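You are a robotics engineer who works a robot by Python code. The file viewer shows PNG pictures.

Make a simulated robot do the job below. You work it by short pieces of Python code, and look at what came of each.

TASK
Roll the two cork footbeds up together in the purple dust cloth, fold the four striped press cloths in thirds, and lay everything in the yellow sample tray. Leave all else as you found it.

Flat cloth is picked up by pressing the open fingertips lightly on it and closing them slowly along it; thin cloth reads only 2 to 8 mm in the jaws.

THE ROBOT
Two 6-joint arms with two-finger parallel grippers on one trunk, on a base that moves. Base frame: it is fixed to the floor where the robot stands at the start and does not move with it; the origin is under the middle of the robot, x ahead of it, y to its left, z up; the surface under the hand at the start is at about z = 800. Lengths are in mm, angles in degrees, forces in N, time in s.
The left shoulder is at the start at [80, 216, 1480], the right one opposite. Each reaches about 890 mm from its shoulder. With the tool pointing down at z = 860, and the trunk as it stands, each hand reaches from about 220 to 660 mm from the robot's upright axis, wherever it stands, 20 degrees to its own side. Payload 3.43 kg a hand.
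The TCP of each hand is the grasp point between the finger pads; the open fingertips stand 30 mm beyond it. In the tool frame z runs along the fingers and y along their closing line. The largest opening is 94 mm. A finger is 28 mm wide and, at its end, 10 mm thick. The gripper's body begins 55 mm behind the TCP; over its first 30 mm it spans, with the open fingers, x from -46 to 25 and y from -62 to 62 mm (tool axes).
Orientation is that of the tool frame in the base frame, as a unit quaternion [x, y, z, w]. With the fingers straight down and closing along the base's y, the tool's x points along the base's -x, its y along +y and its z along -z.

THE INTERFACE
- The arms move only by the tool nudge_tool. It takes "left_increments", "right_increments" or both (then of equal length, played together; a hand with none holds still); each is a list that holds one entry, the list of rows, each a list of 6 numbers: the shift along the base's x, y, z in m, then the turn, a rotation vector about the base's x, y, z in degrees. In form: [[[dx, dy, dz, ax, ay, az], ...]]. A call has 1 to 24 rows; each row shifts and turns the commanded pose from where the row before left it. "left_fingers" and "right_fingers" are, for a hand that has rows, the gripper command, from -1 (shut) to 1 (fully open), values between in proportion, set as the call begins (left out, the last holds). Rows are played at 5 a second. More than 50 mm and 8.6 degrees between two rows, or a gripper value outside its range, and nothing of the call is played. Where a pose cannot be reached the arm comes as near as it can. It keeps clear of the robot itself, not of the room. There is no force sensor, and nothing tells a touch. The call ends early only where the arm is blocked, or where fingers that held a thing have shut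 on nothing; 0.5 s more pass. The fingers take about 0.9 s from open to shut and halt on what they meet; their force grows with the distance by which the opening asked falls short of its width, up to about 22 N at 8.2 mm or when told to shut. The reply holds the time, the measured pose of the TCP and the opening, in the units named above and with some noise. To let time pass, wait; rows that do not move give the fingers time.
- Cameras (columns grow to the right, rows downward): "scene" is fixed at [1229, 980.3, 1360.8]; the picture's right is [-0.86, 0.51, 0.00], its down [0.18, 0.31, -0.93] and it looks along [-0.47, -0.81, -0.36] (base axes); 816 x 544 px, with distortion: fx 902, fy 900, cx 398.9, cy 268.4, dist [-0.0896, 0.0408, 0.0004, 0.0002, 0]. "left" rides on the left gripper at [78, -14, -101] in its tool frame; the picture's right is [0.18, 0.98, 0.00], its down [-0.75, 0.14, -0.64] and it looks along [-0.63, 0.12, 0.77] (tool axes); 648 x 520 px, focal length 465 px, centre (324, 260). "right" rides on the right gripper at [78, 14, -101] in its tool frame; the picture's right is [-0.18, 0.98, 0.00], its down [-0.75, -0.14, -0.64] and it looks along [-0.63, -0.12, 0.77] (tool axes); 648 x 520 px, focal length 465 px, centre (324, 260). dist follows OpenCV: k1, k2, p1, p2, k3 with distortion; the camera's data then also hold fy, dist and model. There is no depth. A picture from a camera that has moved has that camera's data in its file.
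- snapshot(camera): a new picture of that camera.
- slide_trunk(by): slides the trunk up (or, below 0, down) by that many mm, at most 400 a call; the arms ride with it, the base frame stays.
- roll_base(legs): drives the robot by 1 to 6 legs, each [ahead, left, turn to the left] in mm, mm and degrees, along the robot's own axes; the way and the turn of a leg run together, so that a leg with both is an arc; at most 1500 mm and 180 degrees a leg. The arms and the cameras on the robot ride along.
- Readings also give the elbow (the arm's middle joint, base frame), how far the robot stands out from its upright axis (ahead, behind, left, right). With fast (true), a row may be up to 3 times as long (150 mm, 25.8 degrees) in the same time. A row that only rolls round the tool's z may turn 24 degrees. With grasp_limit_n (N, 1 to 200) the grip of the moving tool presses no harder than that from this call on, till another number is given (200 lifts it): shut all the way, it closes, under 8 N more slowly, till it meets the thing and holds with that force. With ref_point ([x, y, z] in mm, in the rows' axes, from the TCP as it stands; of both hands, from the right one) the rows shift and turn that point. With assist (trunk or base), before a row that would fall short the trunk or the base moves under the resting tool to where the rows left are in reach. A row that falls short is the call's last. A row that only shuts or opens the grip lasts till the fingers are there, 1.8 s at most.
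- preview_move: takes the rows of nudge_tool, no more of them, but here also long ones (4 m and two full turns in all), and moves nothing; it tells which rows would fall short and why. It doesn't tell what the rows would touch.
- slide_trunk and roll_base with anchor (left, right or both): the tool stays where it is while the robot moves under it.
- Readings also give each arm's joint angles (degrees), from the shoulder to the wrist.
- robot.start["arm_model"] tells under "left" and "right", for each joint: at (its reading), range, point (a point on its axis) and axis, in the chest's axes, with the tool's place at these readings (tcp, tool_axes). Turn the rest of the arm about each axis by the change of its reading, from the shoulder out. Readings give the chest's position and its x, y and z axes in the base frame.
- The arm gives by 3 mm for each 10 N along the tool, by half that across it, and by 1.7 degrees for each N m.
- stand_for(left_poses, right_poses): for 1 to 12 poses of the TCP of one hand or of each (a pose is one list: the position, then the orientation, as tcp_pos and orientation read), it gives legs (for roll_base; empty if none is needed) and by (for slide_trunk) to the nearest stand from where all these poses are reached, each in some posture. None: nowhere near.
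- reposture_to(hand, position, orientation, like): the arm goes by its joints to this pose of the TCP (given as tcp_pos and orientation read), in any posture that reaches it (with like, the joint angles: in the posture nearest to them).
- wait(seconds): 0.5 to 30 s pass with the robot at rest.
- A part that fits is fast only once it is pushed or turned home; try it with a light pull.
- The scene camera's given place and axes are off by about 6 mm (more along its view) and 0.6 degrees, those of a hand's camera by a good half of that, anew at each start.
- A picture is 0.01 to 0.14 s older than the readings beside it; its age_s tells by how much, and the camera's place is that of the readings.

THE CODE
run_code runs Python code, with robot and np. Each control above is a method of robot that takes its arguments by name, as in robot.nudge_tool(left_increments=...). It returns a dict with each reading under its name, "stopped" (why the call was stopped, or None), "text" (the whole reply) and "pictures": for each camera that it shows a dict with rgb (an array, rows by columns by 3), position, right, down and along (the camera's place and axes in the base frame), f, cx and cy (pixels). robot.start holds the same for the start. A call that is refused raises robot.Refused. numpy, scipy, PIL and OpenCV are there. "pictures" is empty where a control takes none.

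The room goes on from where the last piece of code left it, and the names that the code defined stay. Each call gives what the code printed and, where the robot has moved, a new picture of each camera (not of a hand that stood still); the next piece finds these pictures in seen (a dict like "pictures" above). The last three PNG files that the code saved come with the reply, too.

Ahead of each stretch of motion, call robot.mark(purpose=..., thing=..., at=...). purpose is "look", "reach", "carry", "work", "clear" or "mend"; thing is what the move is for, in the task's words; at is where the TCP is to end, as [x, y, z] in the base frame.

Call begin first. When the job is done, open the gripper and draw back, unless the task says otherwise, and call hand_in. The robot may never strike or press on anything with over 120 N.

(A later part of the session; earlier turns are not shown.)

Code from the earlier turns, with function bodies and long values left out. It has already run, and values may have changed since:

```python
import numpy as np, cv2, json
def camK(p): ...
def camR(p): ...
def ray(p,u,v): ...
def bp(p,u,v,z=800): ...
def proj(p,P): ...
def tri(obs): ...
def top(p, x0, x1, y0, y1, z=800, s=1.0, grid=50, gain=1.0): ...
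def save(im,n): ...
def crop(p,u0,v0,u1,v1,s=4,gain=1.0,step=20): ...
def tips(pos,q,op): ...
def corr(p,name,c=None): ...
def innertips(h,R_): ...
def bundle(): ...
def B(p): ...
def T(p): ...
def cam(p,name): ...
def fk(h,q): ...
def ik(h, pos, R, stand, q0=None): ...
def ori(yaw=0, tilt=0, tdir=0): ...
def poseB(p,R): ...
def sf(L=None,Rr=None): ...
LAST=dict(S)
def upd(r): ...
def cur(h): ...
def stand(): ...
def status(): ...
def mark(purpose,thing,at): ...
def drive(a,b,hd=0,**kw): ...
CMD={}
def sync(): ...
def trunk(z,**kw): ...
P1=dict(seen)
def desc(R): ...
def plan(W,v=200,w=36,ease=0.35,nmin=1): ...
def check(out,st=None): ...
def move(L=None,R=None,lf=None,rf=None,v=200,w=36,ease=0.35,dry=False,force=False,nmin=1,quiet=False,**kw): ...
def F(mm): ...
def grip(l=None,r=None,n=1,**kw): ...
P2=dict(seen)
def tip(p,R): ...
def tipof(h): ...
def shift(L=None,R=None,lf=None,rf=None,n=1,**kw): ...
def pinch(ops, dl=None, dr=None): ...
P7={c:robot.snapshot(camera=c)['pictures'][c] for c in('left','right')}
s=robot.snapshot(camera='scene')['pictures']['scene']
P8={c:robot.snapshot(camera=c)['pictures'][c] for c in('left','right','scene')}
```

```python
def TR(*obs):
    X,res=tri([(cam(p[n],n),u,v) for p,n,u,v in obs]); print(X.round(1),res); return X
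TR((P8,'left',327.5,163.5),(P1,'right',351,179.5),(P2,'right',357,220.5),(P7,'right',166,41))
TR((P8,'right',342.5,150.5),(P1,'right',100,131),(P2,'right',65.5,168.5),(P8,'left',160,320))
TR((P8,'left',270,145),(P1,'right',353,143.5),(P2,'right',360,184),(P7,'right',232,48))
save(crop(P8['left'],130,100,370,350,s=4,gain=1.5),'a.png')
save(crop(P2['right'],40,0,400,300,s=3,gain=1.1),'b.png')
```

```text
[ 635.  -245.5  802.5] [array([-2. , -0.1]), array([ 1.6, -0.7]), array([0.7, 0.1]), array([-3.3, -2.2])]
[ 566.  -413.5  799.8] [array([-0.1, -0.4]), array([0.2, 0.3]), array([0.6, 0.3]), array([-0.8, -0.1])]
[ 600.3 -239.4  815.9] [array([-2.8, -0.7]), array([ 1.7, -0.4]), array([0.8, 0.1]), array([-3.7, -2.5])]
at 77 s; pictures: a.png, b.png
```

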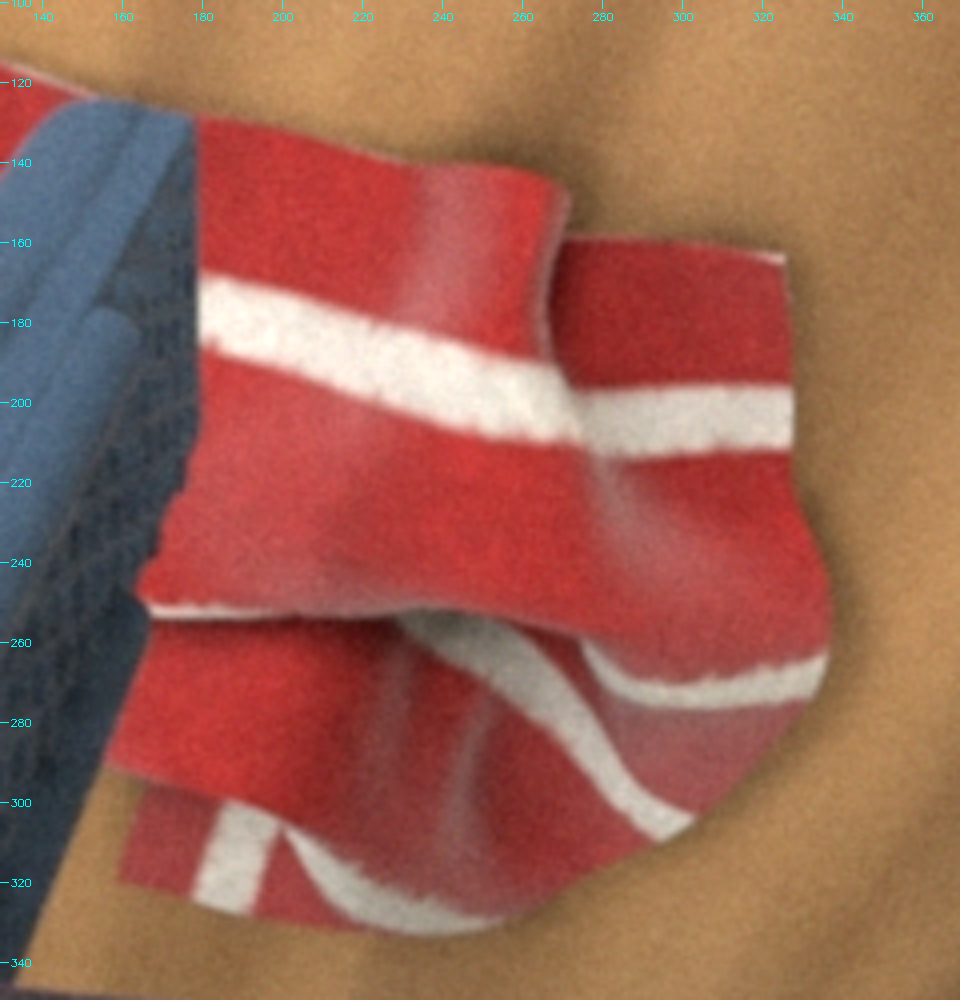

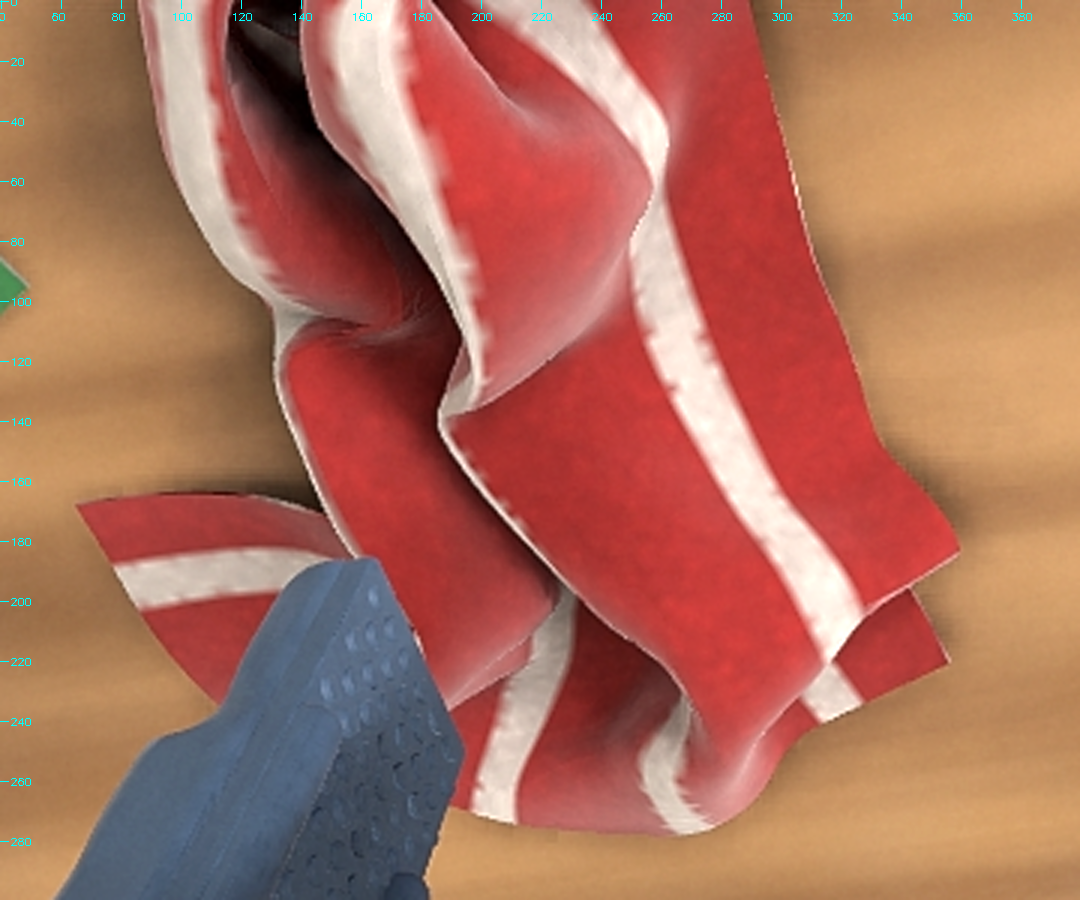

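```python
from scipy.spatial import cKDTree
def boxpts(x0,x1,y0,y1,z0,z1,st=7):
    g=[np.linspace(a,b,max(2,int((b-a)/st)+1)) for a,b in((x0,x1),(y0,y1),(z0,z1))]
    X=np.stack(np.meshgrid(*g,indexing='ij'),-1); m=np.zeros(X.shape[:3],bool)
    m[[0,-1]]=True;m[:,[0,-1]]=True;m[:,:,[0,-1]]=True; return X[m]
def handpts(h,op=40):
    sy=-14 if h=='left' else 14
    return np.vstack([boxpts(-14,14,-op/2-16,op/2+16,-55,30),boxpts(-46,25,-62,62,-85,-55),boxpts(-50,35,-48,48,-130,-85),boxpts(-42,42,-42,42,-245,-130),boxpts(60,102,sy-20,sy+20,-128,-82)])
HP={h:handpts(h) for h in('left','right')}
def gap(L,R): return cKDTree(HP['left']@L[1].T+L[0]).query(HP['right']@R[1].T+R[0])[0].min()
def pv(L=None,R=None,**kw):
    W={}
    if L: W['left']=L
    if R: W['right']=R
    out=plan(W,kw.get('v',200),kw.get('w',36)); check(out)
    N=len(next(iter(out.values()))[2])
    def pose(h,i): return (out[h][0][i],out[h][1][i].as_matrix()) if h in out else CMD[h]
    print('rows',N,'gaps',[int(gap(pose('left',i),pose('right',i))) for i in range(0,N+1,max(1,N//10))],int(gap(pose('left',N),pose('right',N))))
    lo={h:int(min((HP[h]@pose(h,i)[1].T+pose(h,i)[0])[:,1].min() for i in range(N+1))) for h in out}; print('min b',lo)
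    if N<=24: print(robot.preview_move(**{h+'_increments':[out[h][2].tolist()] for h in out})['text'])
def cgrip(C,ang,side,op=32,ov=5,inn=15):
    # corner C, outward normal of the held edge at angle ang; side=+1: the edge runs to the right of the normal (left hand), -1: to its left
    n=np.array([np.cos(np.radians(ang)),np.sin(np.radians(ang)),0]); u=side*np.array([n[1],-n[0],0])
    return np.array([C[0],C[1],0])+inn*u-(ov+op/2)*n, n
gl,nl=cgrip((635,-245.5),22,1); gr,nr=cgrip((566,-413.5),-90,-1,op=34); print(gl,gr)
Z=lambda z:np.array([0,0,z],float)
print(gap((gl+Z(830),ori(-68)),(gr+Z(830),ori(0))))
pv(L=[(gl+17*nl+Z(900),ori(-70)),(gl+17*nl+Z(862),ori(-68))],R=[(gr+[0,-25,930],ori(15)),(gr+Z(885),ori(0))])
```

```text
[ 621.14823796 -267.27449628    0.        ] [ 581.  -391.5    0. ]
3.0779072705856723
rows 15 gaps [152, 149, 140, 125, 110, 95, 79, 65, 51, 39, 30, 25, 20, 14, 6, 3] 3
min b {'left': -326, 'right': -563}
every row is in reach
at 77 s; pictures: scene
```

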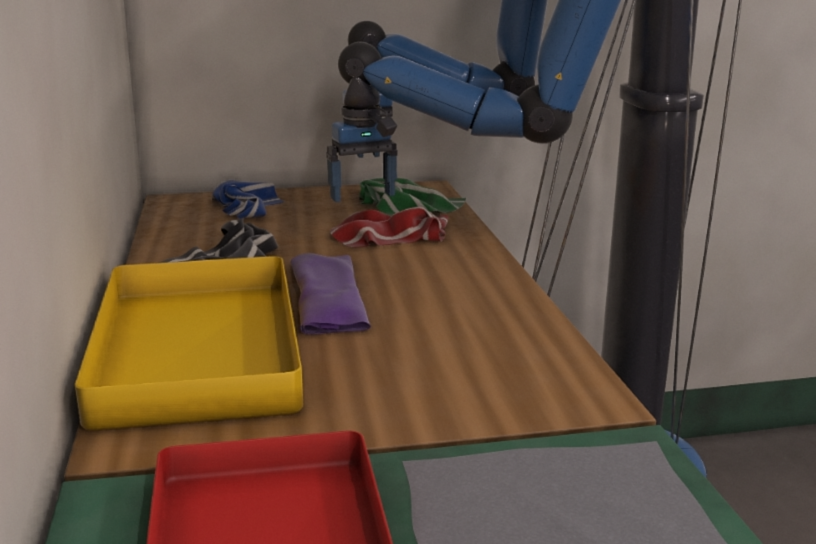

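```python
mark('reach','red press cloth',gr+Z(830))
move(L=[([635,-205,915],ori(-72)),([642,-215,895],ori(-68))],R=[(gr+[0,-25,925],ori(15)),(gr+[0,-6,872],ori(0))],lf=F(32),rf=F(34),w=42)
P9={c:robot.snapshot(camera=c)['pictures'][c] for c in('left','right')}
def draw_f(im,p,R,op,x1,y1,s,col=(0,255,0)):
    for sy in(-1,1):
        q=[np.array(p)+R@np.array([x,sy*y,30]) for x,y in((-14,op/2),(14,op/2),(14,op/2+10),(-14,op/2+10))]
        cv2.polylines(im,[np.array([[(y1-k[1])*s,(x1-k[0])*s] for k in q]).astype(np.int32)],True,col,1)
    return im
def view(pic,name,c,z=801.5,r=70,s=5,f=None,gain=1.3):
    im=top(cam(pic[name],name),c[0]-r,c[0]+r,c[1]-r,c[1]+r,z=z,s=s,grid=20,gain=gain)
    if f: draw_f(im,f[0],f[1],f[2],c[0]+r,c[1]+r,s)
    return im
save(np.hstack([view(P9,'left',gl,f=(gl,ori(-68),32)),view(P9,'right',gr,f=(gr,ori(0),34),gain=1)]),'a.png')
```

```text
left at [ 641.7 -214.1  894.9] err [-0.3  0.9 -0.1] (-68.3, 0.2, -159) open 31.3
right at [ 581.2 -396.8  872.9] err [0.2 0.7 0.9] (0.3, 0.3, -53) open 34.2
at 80 s; pictures: scene, right, left, a.png
```

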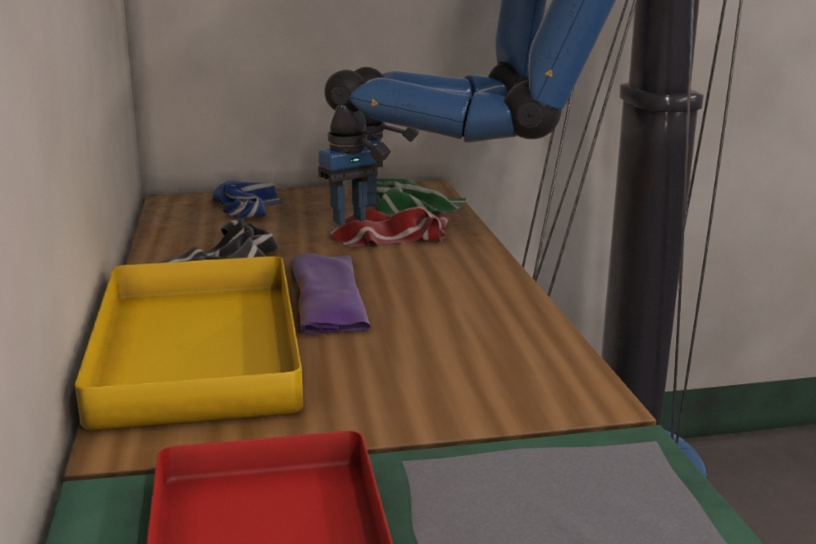

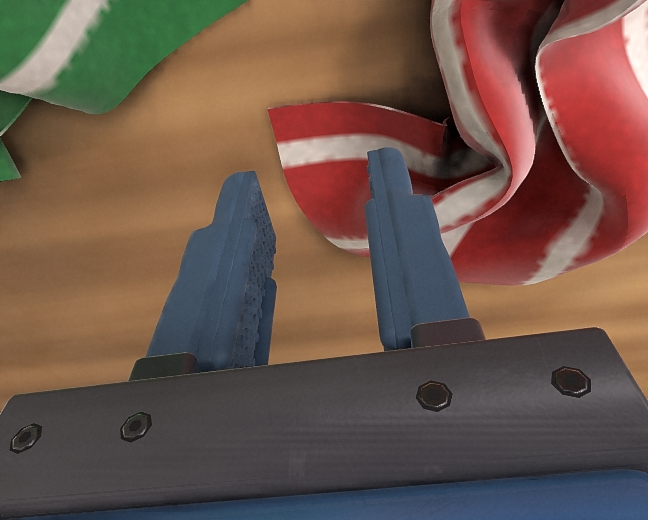

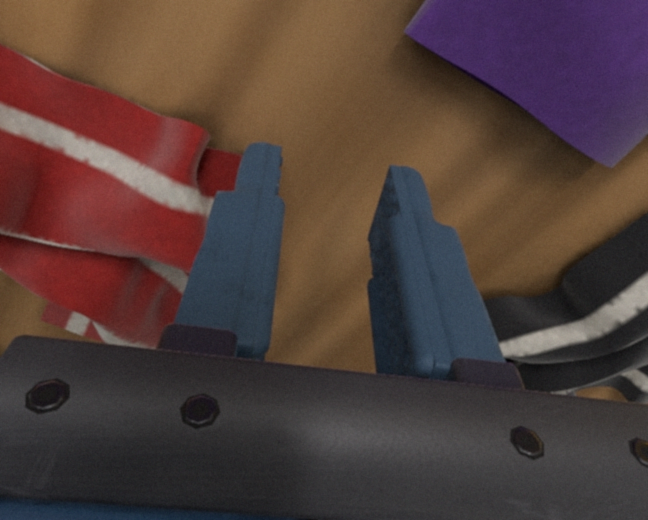

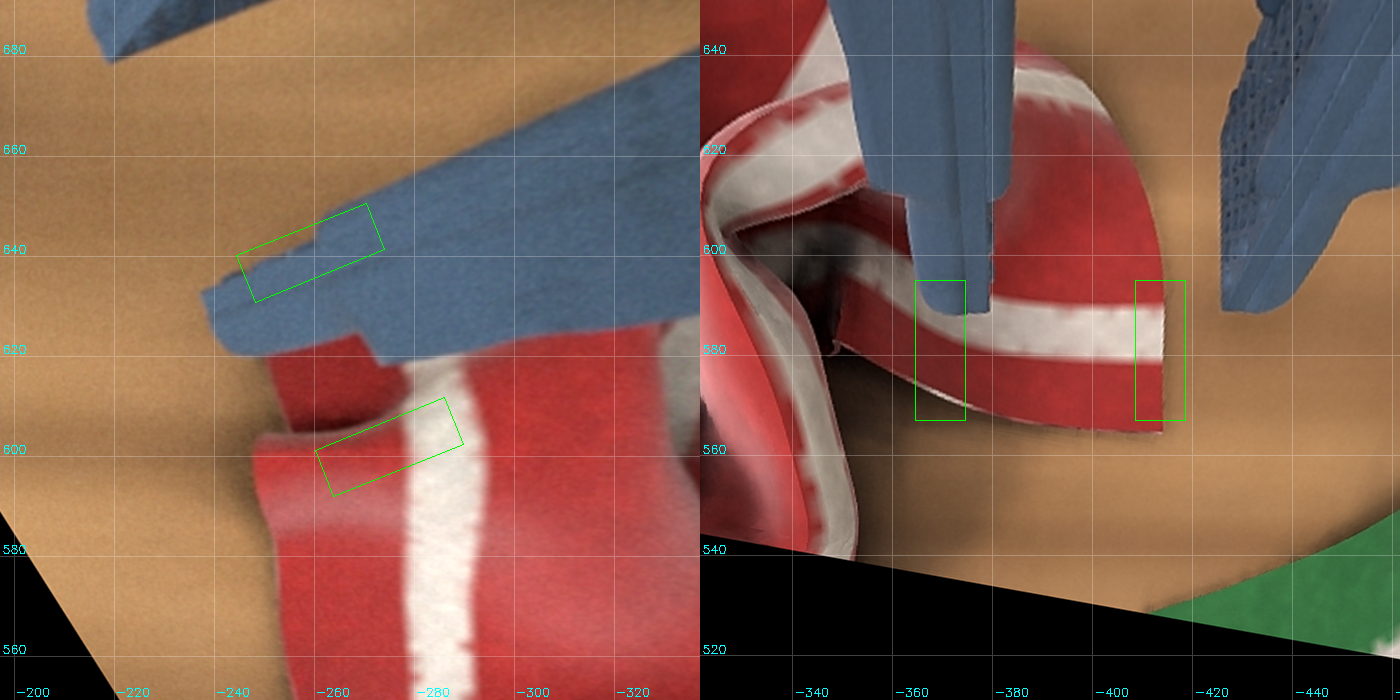

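```python
move(R=[(gr+[0,-2,842],None),(gr+[0,-1,829.0],ori(0))],v=[80,35])
```

```text
right at [ 581.9 -392.   831.5] err [0.9 0.5 2.5] (0.3, 0.3, -53) open 34.2
at 82 s; pictures: scene, right
```

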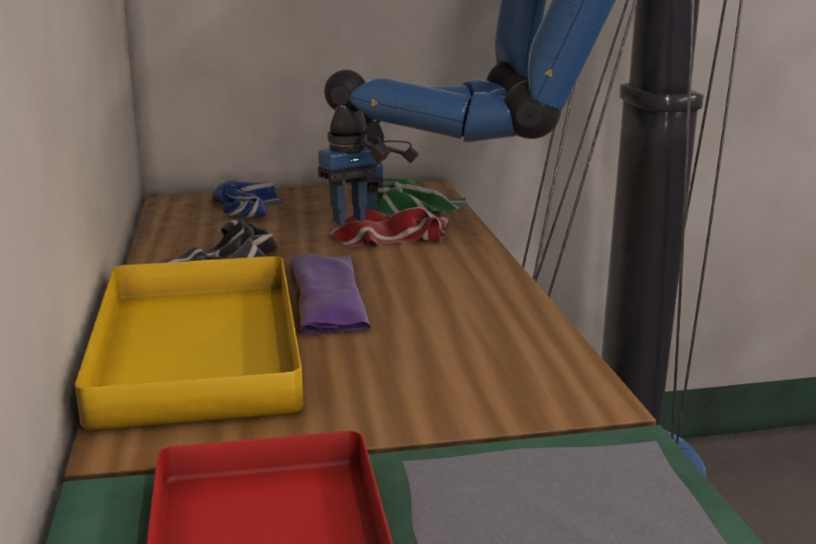

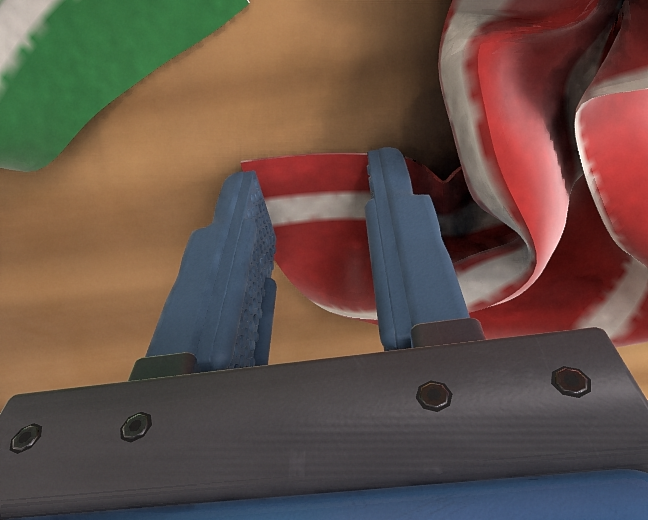

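```python
mark('work','red press cloth',gr+Z(831))
pinch([34,24,14],None,[0,0,0])
```

```text
open 31.3 24.5; open 31.3 12.2;
at 84 s; pictures: scene, right
```

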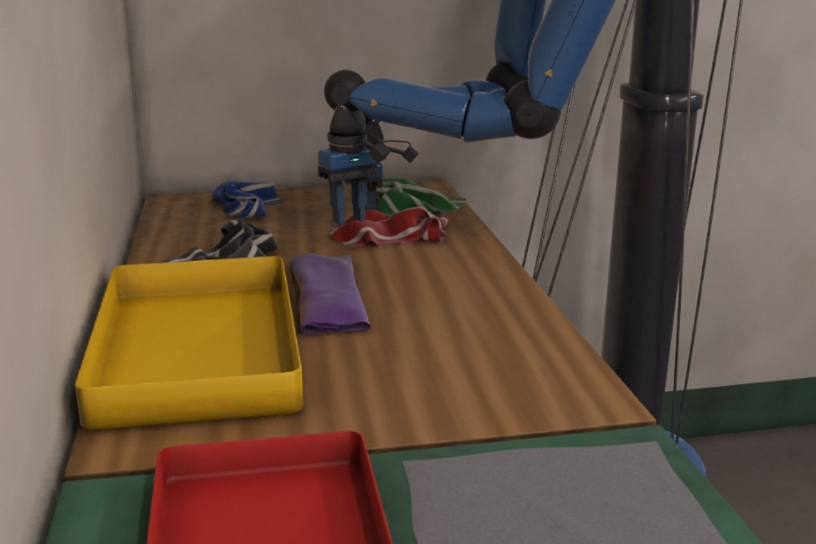

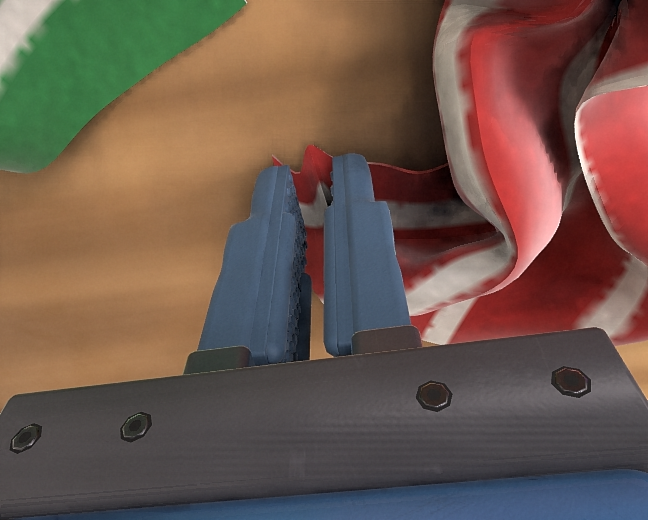

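```python
pinch([14,0],None,[0,0,0])
print(gap((gl+Z(830),ori(-68)),(np.array([603,-425,848.]),ori(40))))
mark('reach','red press cloth',gl+Z(830))
move(L=[([642,-225,885],None),(gl+17*nl+Z(848),ori(-68))],R=[(gr+[3,-4,842],ori(5)),([603,-425,848],ori(40))],v=100,w=35)
P9={c:robot.snapshot(camera=c)['pictures'][c] for c in('left','right')}
save(view(P9,'left',gl,f=(gl+17*nl,ori(-68),32)),'a.png')
```

```text
open 31.3 2.2; 
16.866637414749352
left at [ 637.5 -260.4  848.2] err [0.6 0.6 0.2] (-68.3, 0.2, -159) open 31.3
right at [ 603.8 -424.6  848.6] err [0.8 0.4 0.6] (39.9, 0.1, 120) open 2.2
at 88 s; pictures: scene, right, left, a.png
```

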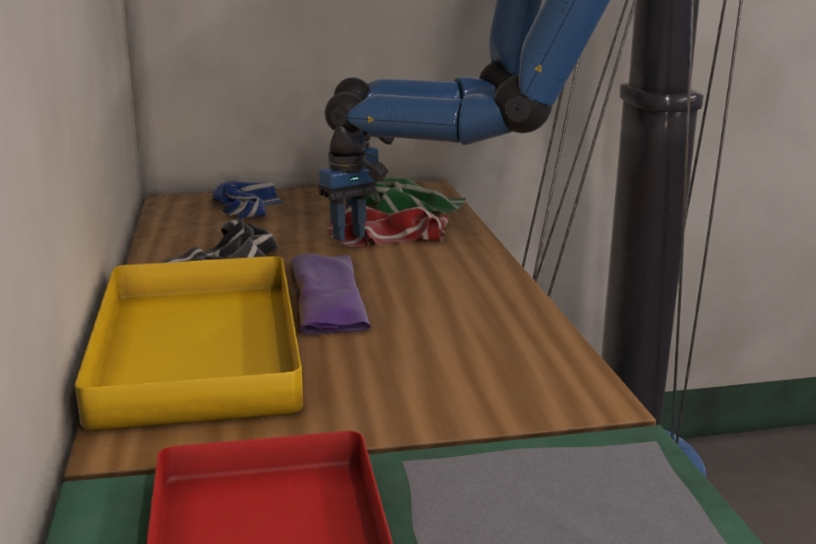

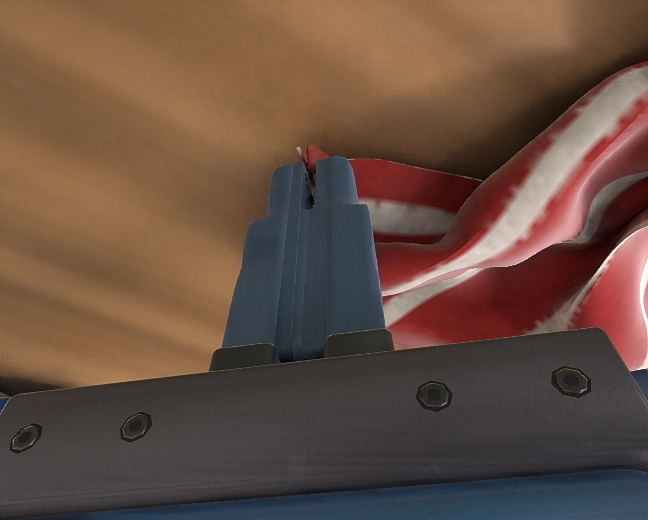

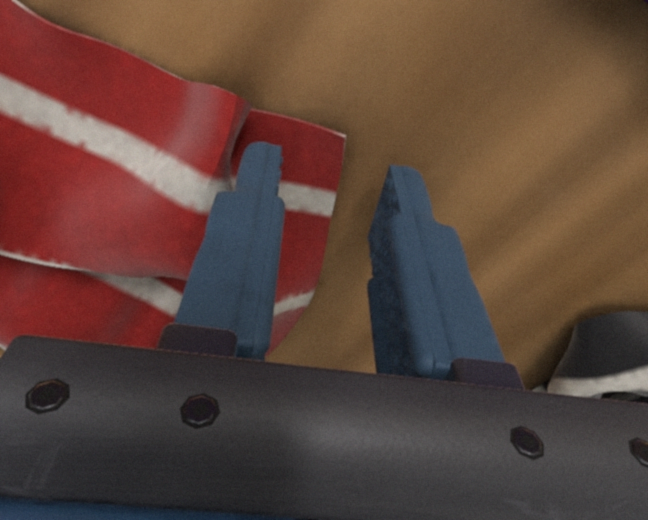

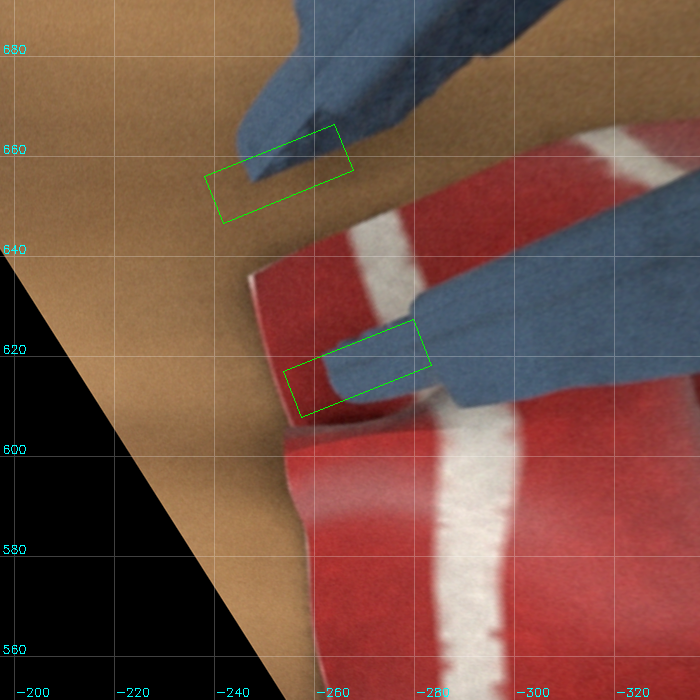

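```python
gl,nl=cgrip((636,-247),23,1,op=31,ov=4)
move(L=[(gl+16*nl+Z(836),ori(-67)),(gl+9*nl+Z(834),None),(gl+Z(833.5),None)],v=45)
P9={c:robot.snapshot(camera=c)['pictures'][c] for c in('left',)}
save(view(P9,'left',gl,f=(gl,ori(-67),31)),'a.png')
```

```text
left at [ 624.2 -268.2  833. ] err [ 0.2  0.2 -0.5] (-67.1, 0.2, -159) open 31.3
at 89 s; pictures: scene, left, a.png
```

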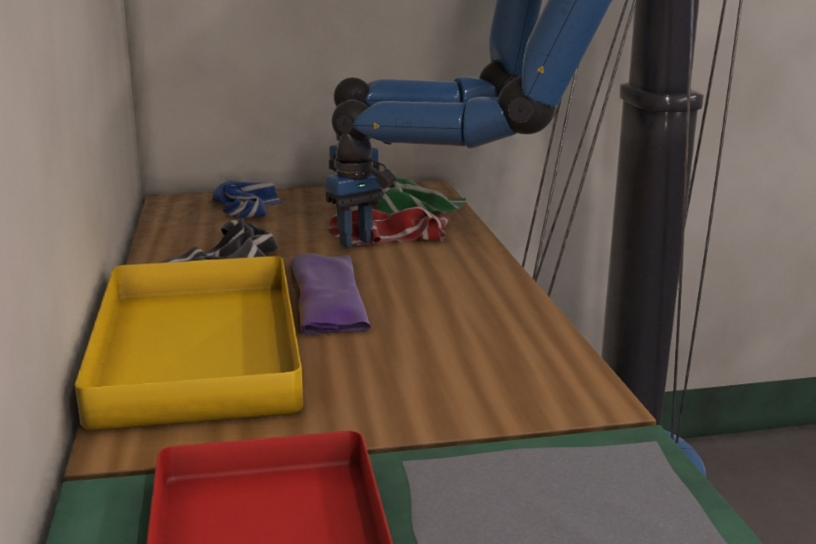

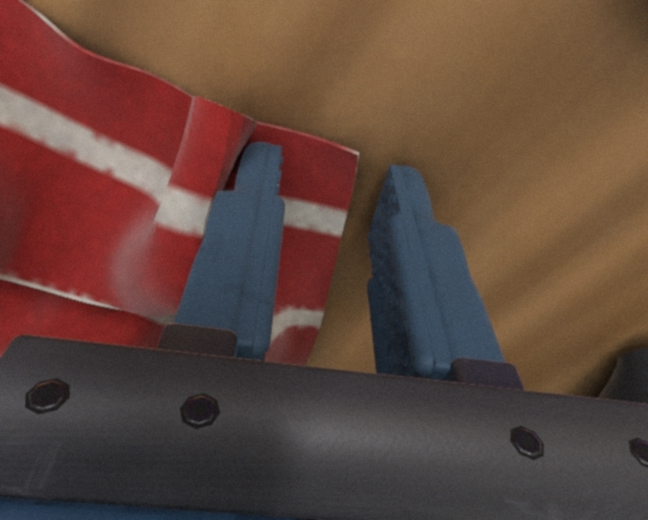

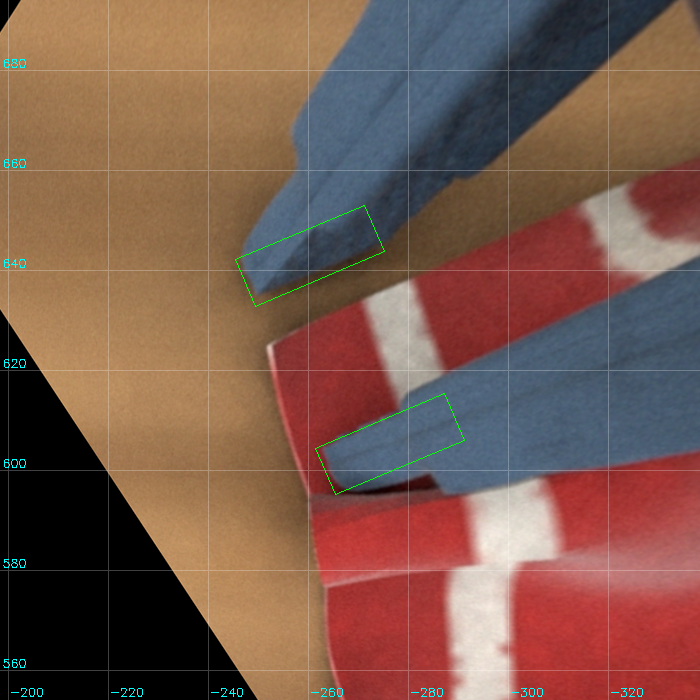

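```python
mark('work','red press cloth',gl+Z(831))
move(L=[(gl+[0,1,828.5]+1*nl,ori(-67,1.8,203))],v=30)
pinch([31,21,13],[0,0,0],None)
```

```text
left at [ 625.3 -267.4  830.9] err [ 0.5 -0.3  2.4] (-67.2, 2.0, -154) open 31.3
open 21.2 2.2; open 14.0 2.2;
at 92 s; pictures: scene, left
```

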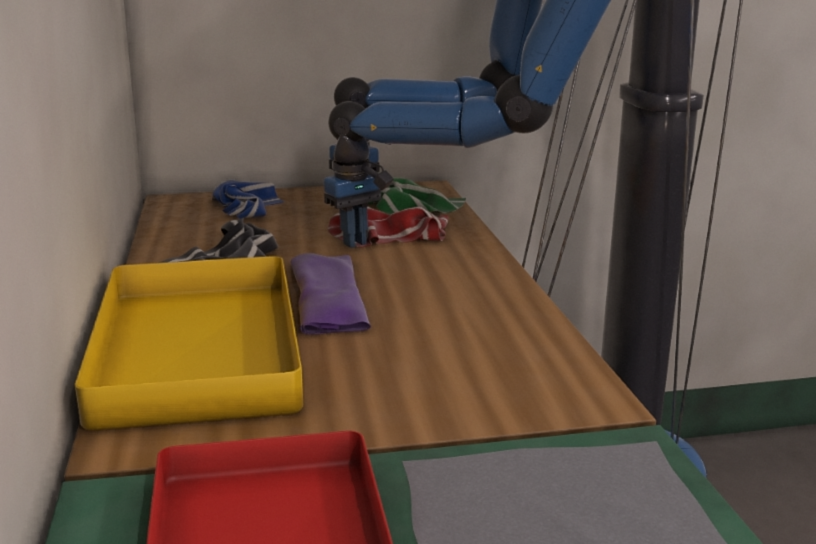

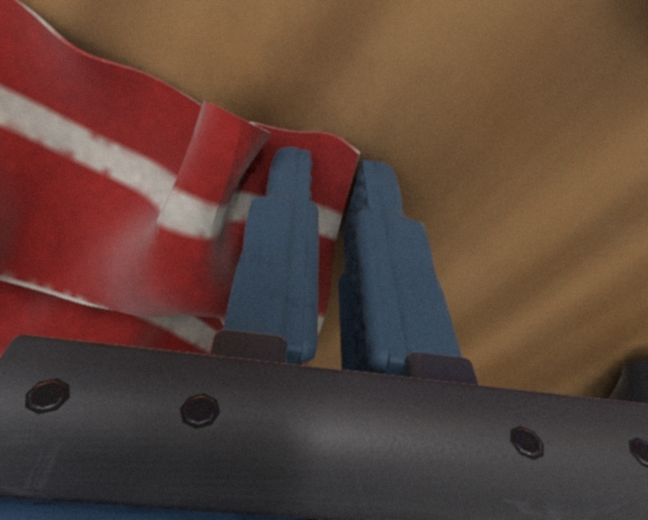

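```python
pinch([13,0],[0,0,0],None)
s1=robot.snapshot(camera='left')['pictures']['left']
move(L=[(gl+8*nl+Z(834),ori(-70)),([655,-255,848],ori(-80))],v=50)
s2=robot.snapshot(camera='left')['pictures']['left']
save(np.hstack([crop(s,220,80,440,280,s=3,gain=1.6) for s in(s1,s2)]),'a.png')
```

```text
open 5.8 2.2; 
left at [ 655.3 -254.5  848.3] err [0.3 0.5 0.3] (-79.9, 0.3, -147) open 2.2
at 96 s; pictures: scene, left, a.png
```

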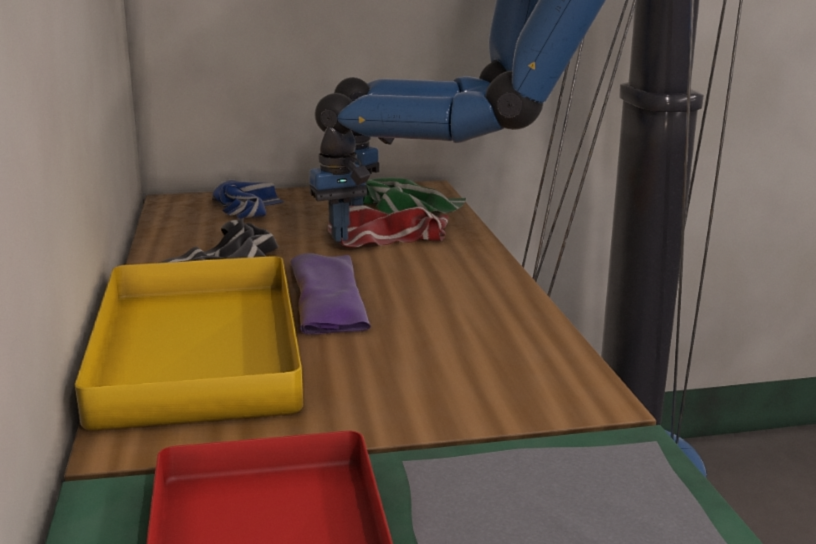

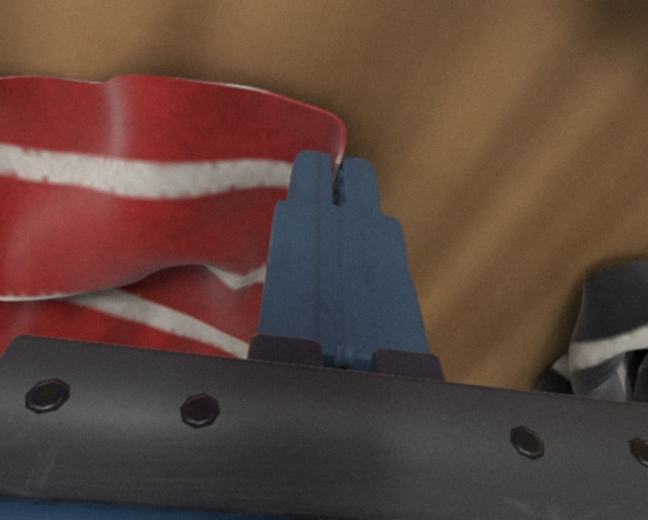

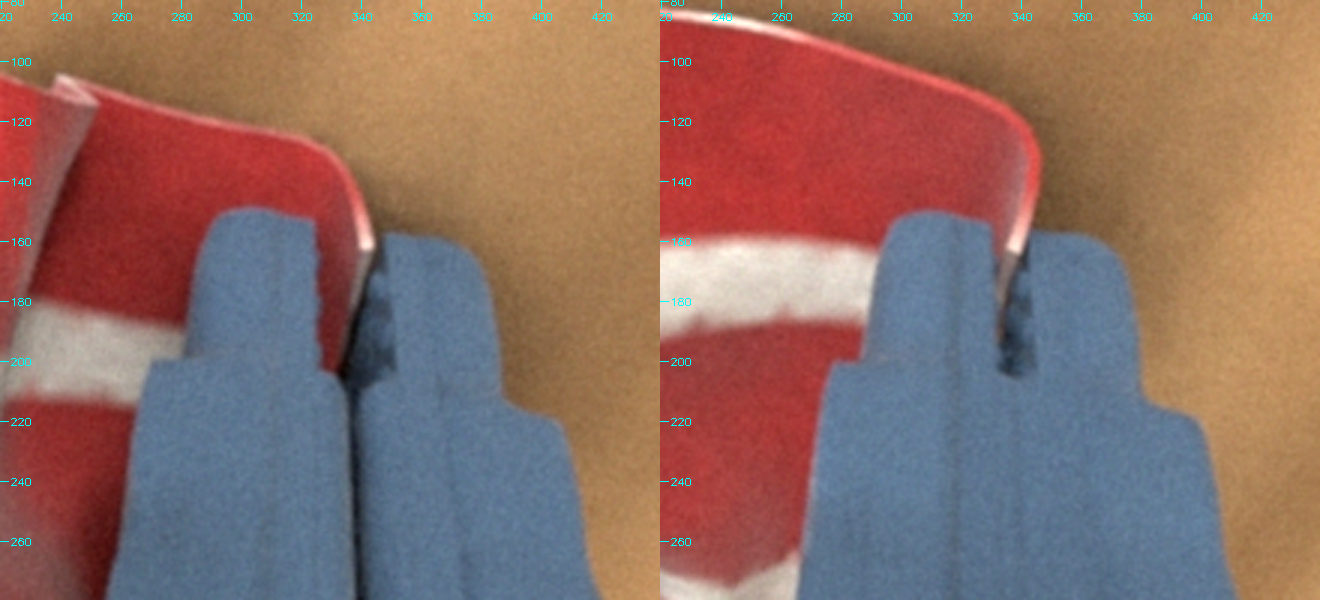

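```python
for cz in(1425,1470,1505):
  for a in(540,600,660):
    o=[]
    for t in(20,30,45,60):
        p,R=tip([a,-262+98,1140],ori(-90,t,0)); q,e,pts=ik('left',p,R,(155,-262,0,cz),np.array([-20,0,110,0,-70,-70.])); o.append((t,q.round(0).astype(int).tolist(),round(e)))
    print(cz,a,o)
```

```text
1425 540 [(20, [-29, -2, 147, -14, -115, -71], 62), (30, [-35, -1, 147, -23, -115, -70], 44), (45, [-45, -5, 147, -37, -109, -65], 42), (60, [-54, -22, 147, -51, -83, -48], 31)]
1425 600 [(20, [-23, 5, 142, -10, -115, -75], 53), (30, [-26, 4, 145, -15, -115, -75], 24), (45, [-31, -1, 147, -23, -105, -73], 7), (60, [-37, -14, 147, -32, -80, -63], 6)]
1425 660 [(20, [-19, 14, 131, -8, -115, -77], 45), (30, [-21, 13, 134, -12, -115, -77], 15), (45, [-24, 5, 139, -17, -102, -76], 0), (60, [-28, -6, 141, -24, -79, -70], 0)]
1470 540 [(20, [-28, -6, 147, -11, -115, -70], 34), (30, [-33, -5, 147, -18, -115, -69], 12), (45, [-43, -16, 147, -31, -96, -60], 20), (60, [-50, -28, 147, -44, -76, -46], 3)]
1470 600 [(20, [-23, 3, 138, -9, -115, -73], 30), (30, [-25, 3, 141, -14, -115, -74], 1), (45, [-31, -9, 144, -21, -94, -69], 0), (60, [-36, -20, 142, -33, -72, -59], 0)]
1470 660 [(20, [-19, 13, 127, -8, -115, -76], 22), (30, [-21, 10, 131, -11, -112, -76], 0), (45, [-24, 0, 136, -17, -93, -73], 0), (60, [-28, -11, 135, -26, -70, -66], 0)]
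1505 540 [(20, [-28, -6, 143, -10, -115, -69], 15), (30, [-32, -10, 146, -16, -109, -67], 0), (45, [-40, -22, 147, -27, -88, -58], 0), (60, [-49, -31, 142, -44, -70, -42], 0)]
1505 600 [(20, [-23, 3, 134, -9, -115, -73], 12), (30, [-25, -2, 137, -13, -108, -72], 0), (45, [-31, -13, 140, -21, -87, -66], 0), (60, [-36, -22, 137, -34, -65, -54], 0)]
1505 660 [(20, [-19, 12, 123, -7, -115, -75], 4), (30, [-21, 6, 128, -11, -106, -75], 0), (45, [-24, -4, 132, -17, -86, -71], 0), (60, [-28, -13, 131, -27, -63, -62], 0)]
at 96 s; pictures: none, as the robot has not moved
```

```python
mark('work','red press cloth',[600,-210,1160])
trunk(1475)
def two(path,bc,w,yl=-90,yr=90):
    # path rows: (a, z, tilt) of the fingertips; bc centre in b; w spacing
    bc=np.broadcast_to(bc,len(path)); w=np.broadcast_to(w,len(path))
    return dict(L=[tip([a,b+x/2,z],ori(yl,t,0)) for (a,z,t),b,x in zip(path,bc,w)],R=[tip([a,b-x/2,z],ori(yr,t,0)) for (a,z,t),b,x in zip(path,bc,w)])
W=two([(605,950,12),(600,1050,30),(615,1140,42)],[-325,-305,-290],[180,184,186])
W['R'][0]=tip([600,-415,950],ori(75,12,0))
pv(**W,v=170)
move(**W,v=170)
s=robot.snapshot(camera='scene')['pictures']['scene']
save(crop(s,220,0,520,280,s=4,gain=1.8),'a.png')
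```

```text
rows 13 gaps [37, 37, 40, 44, 50, 58, 68, 72, 76, 81, 84, 85, 85, 86] 86
min b {'left': -312, 'right': -514}
every row is in reach
left at [ 594.6 -197.1 1162.5] err [-0.3 -0.1  0.2] (-90.1, 42.1, 0) open 1.8
right at [ 594.3 -383.3 1163.2] err [-0.7 -0.3  0.9] (90.1, 42.1, 0) open 2.2
at 100 s; pictures: scene, right, left, a.png
```

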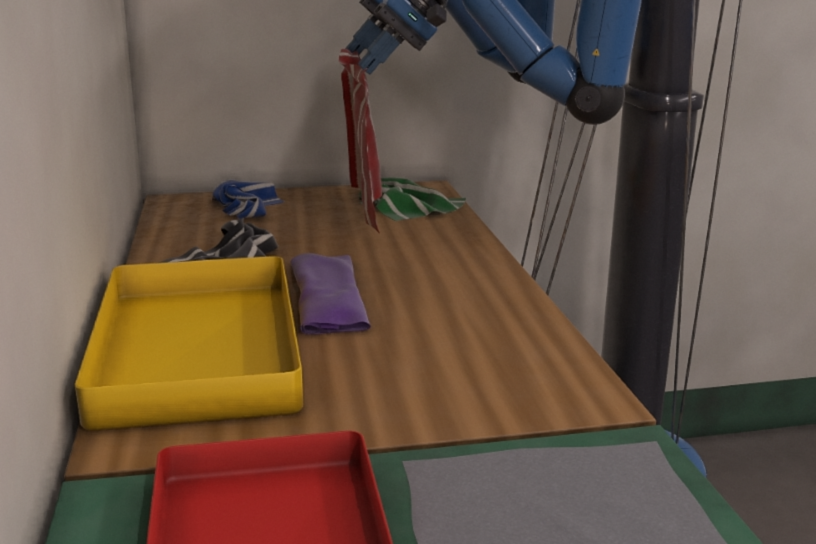

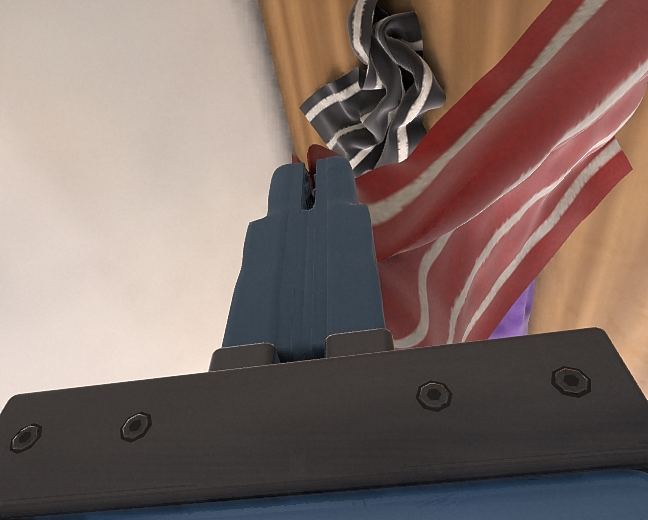

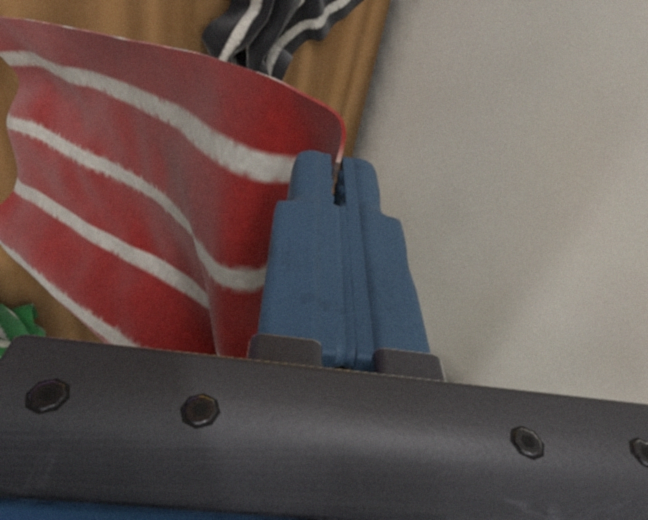

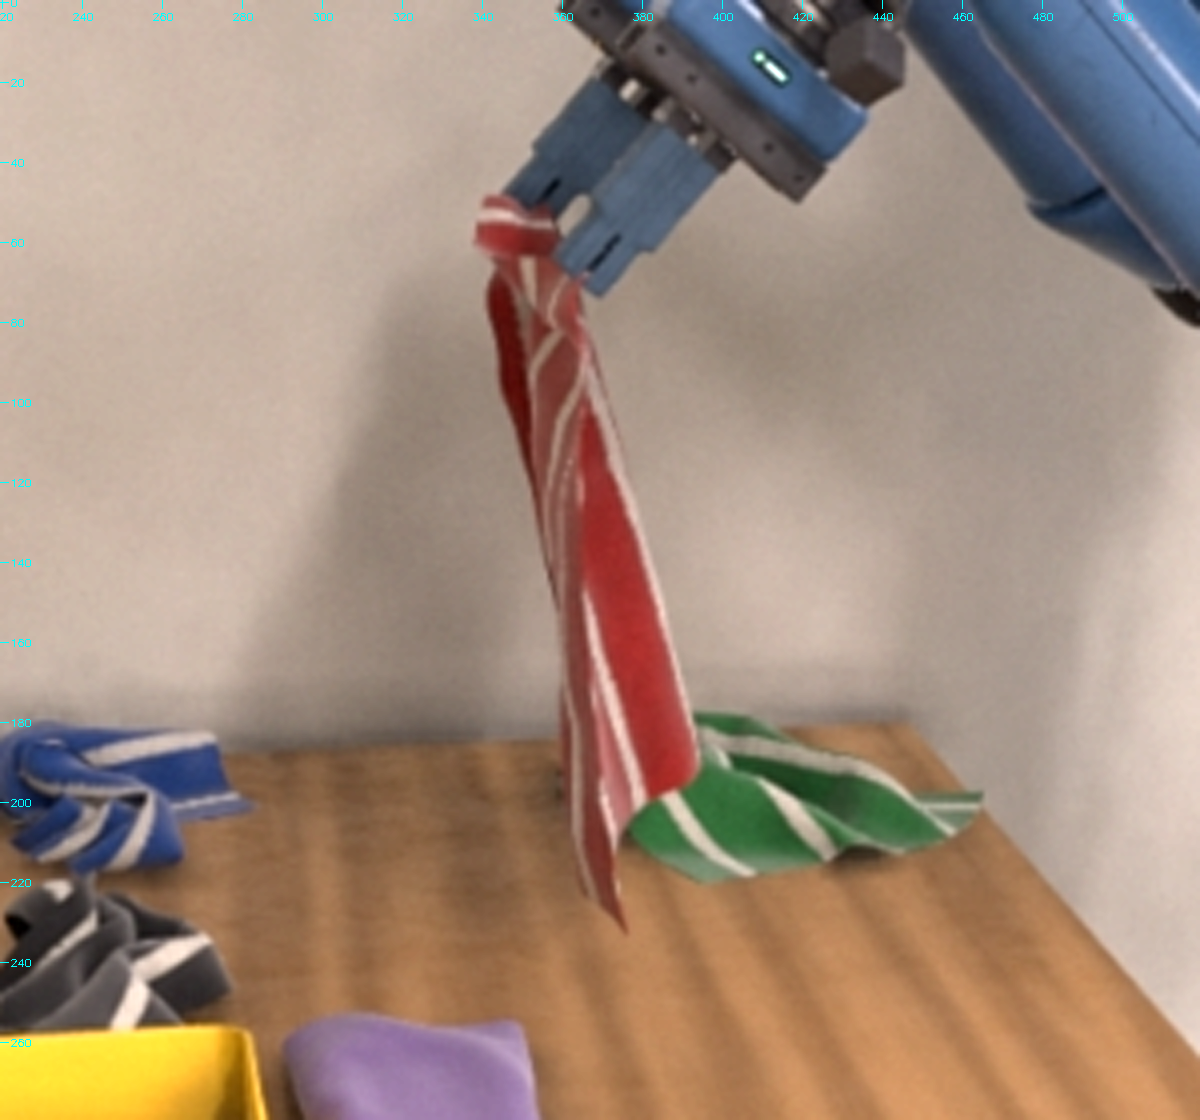

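```python
PA=dict(seen)
X=TR((PA,'scene',376,232),(PA,'right',632.5,171))
print(tipof('left'),tipof('right'))
save(crop(PA['left'],0,0,380,360,s=3,gain=1.6),'a.png')
save(crop(PA['right'],280,0,648,360,s=3,gain=1.3),'b.png')
save(crop(PA['scene'],300,0,460,260,s=5,gain=1.8),'c.png')
# stripes at the end edge in the earlier pictures
for o in[((P8,'left',327.5,203),(P1,'right',318,195)),((P8,'left',333,268),(P1,'right',274,232)),((P8,'left',297,307),(P1,'right',217,228))]: TR(*o)
```

```text
[ 585.9 -233.2  833.5] [array([1.3, 0.1]), array([-3.2, -1. ])]
[ 614.75818904 -197.13022855 1140.25495188] [ 614.3791483  -383.15227624 1140.94948457]
[ 647.6 -274.2  795.6] [array([0.4, 0.8]), array([ 0.3, -0.6])]
[ 667.1 -313.6  807.3] [array([0.8, 1.6]), array([ 0.5, -1.4])]
[ 657.  -358.4  805. ] [array([0.3, 0.7]), array([ 0.2, -0.7])]
at 100 s; pictures: a.png, b.png, c.png
```

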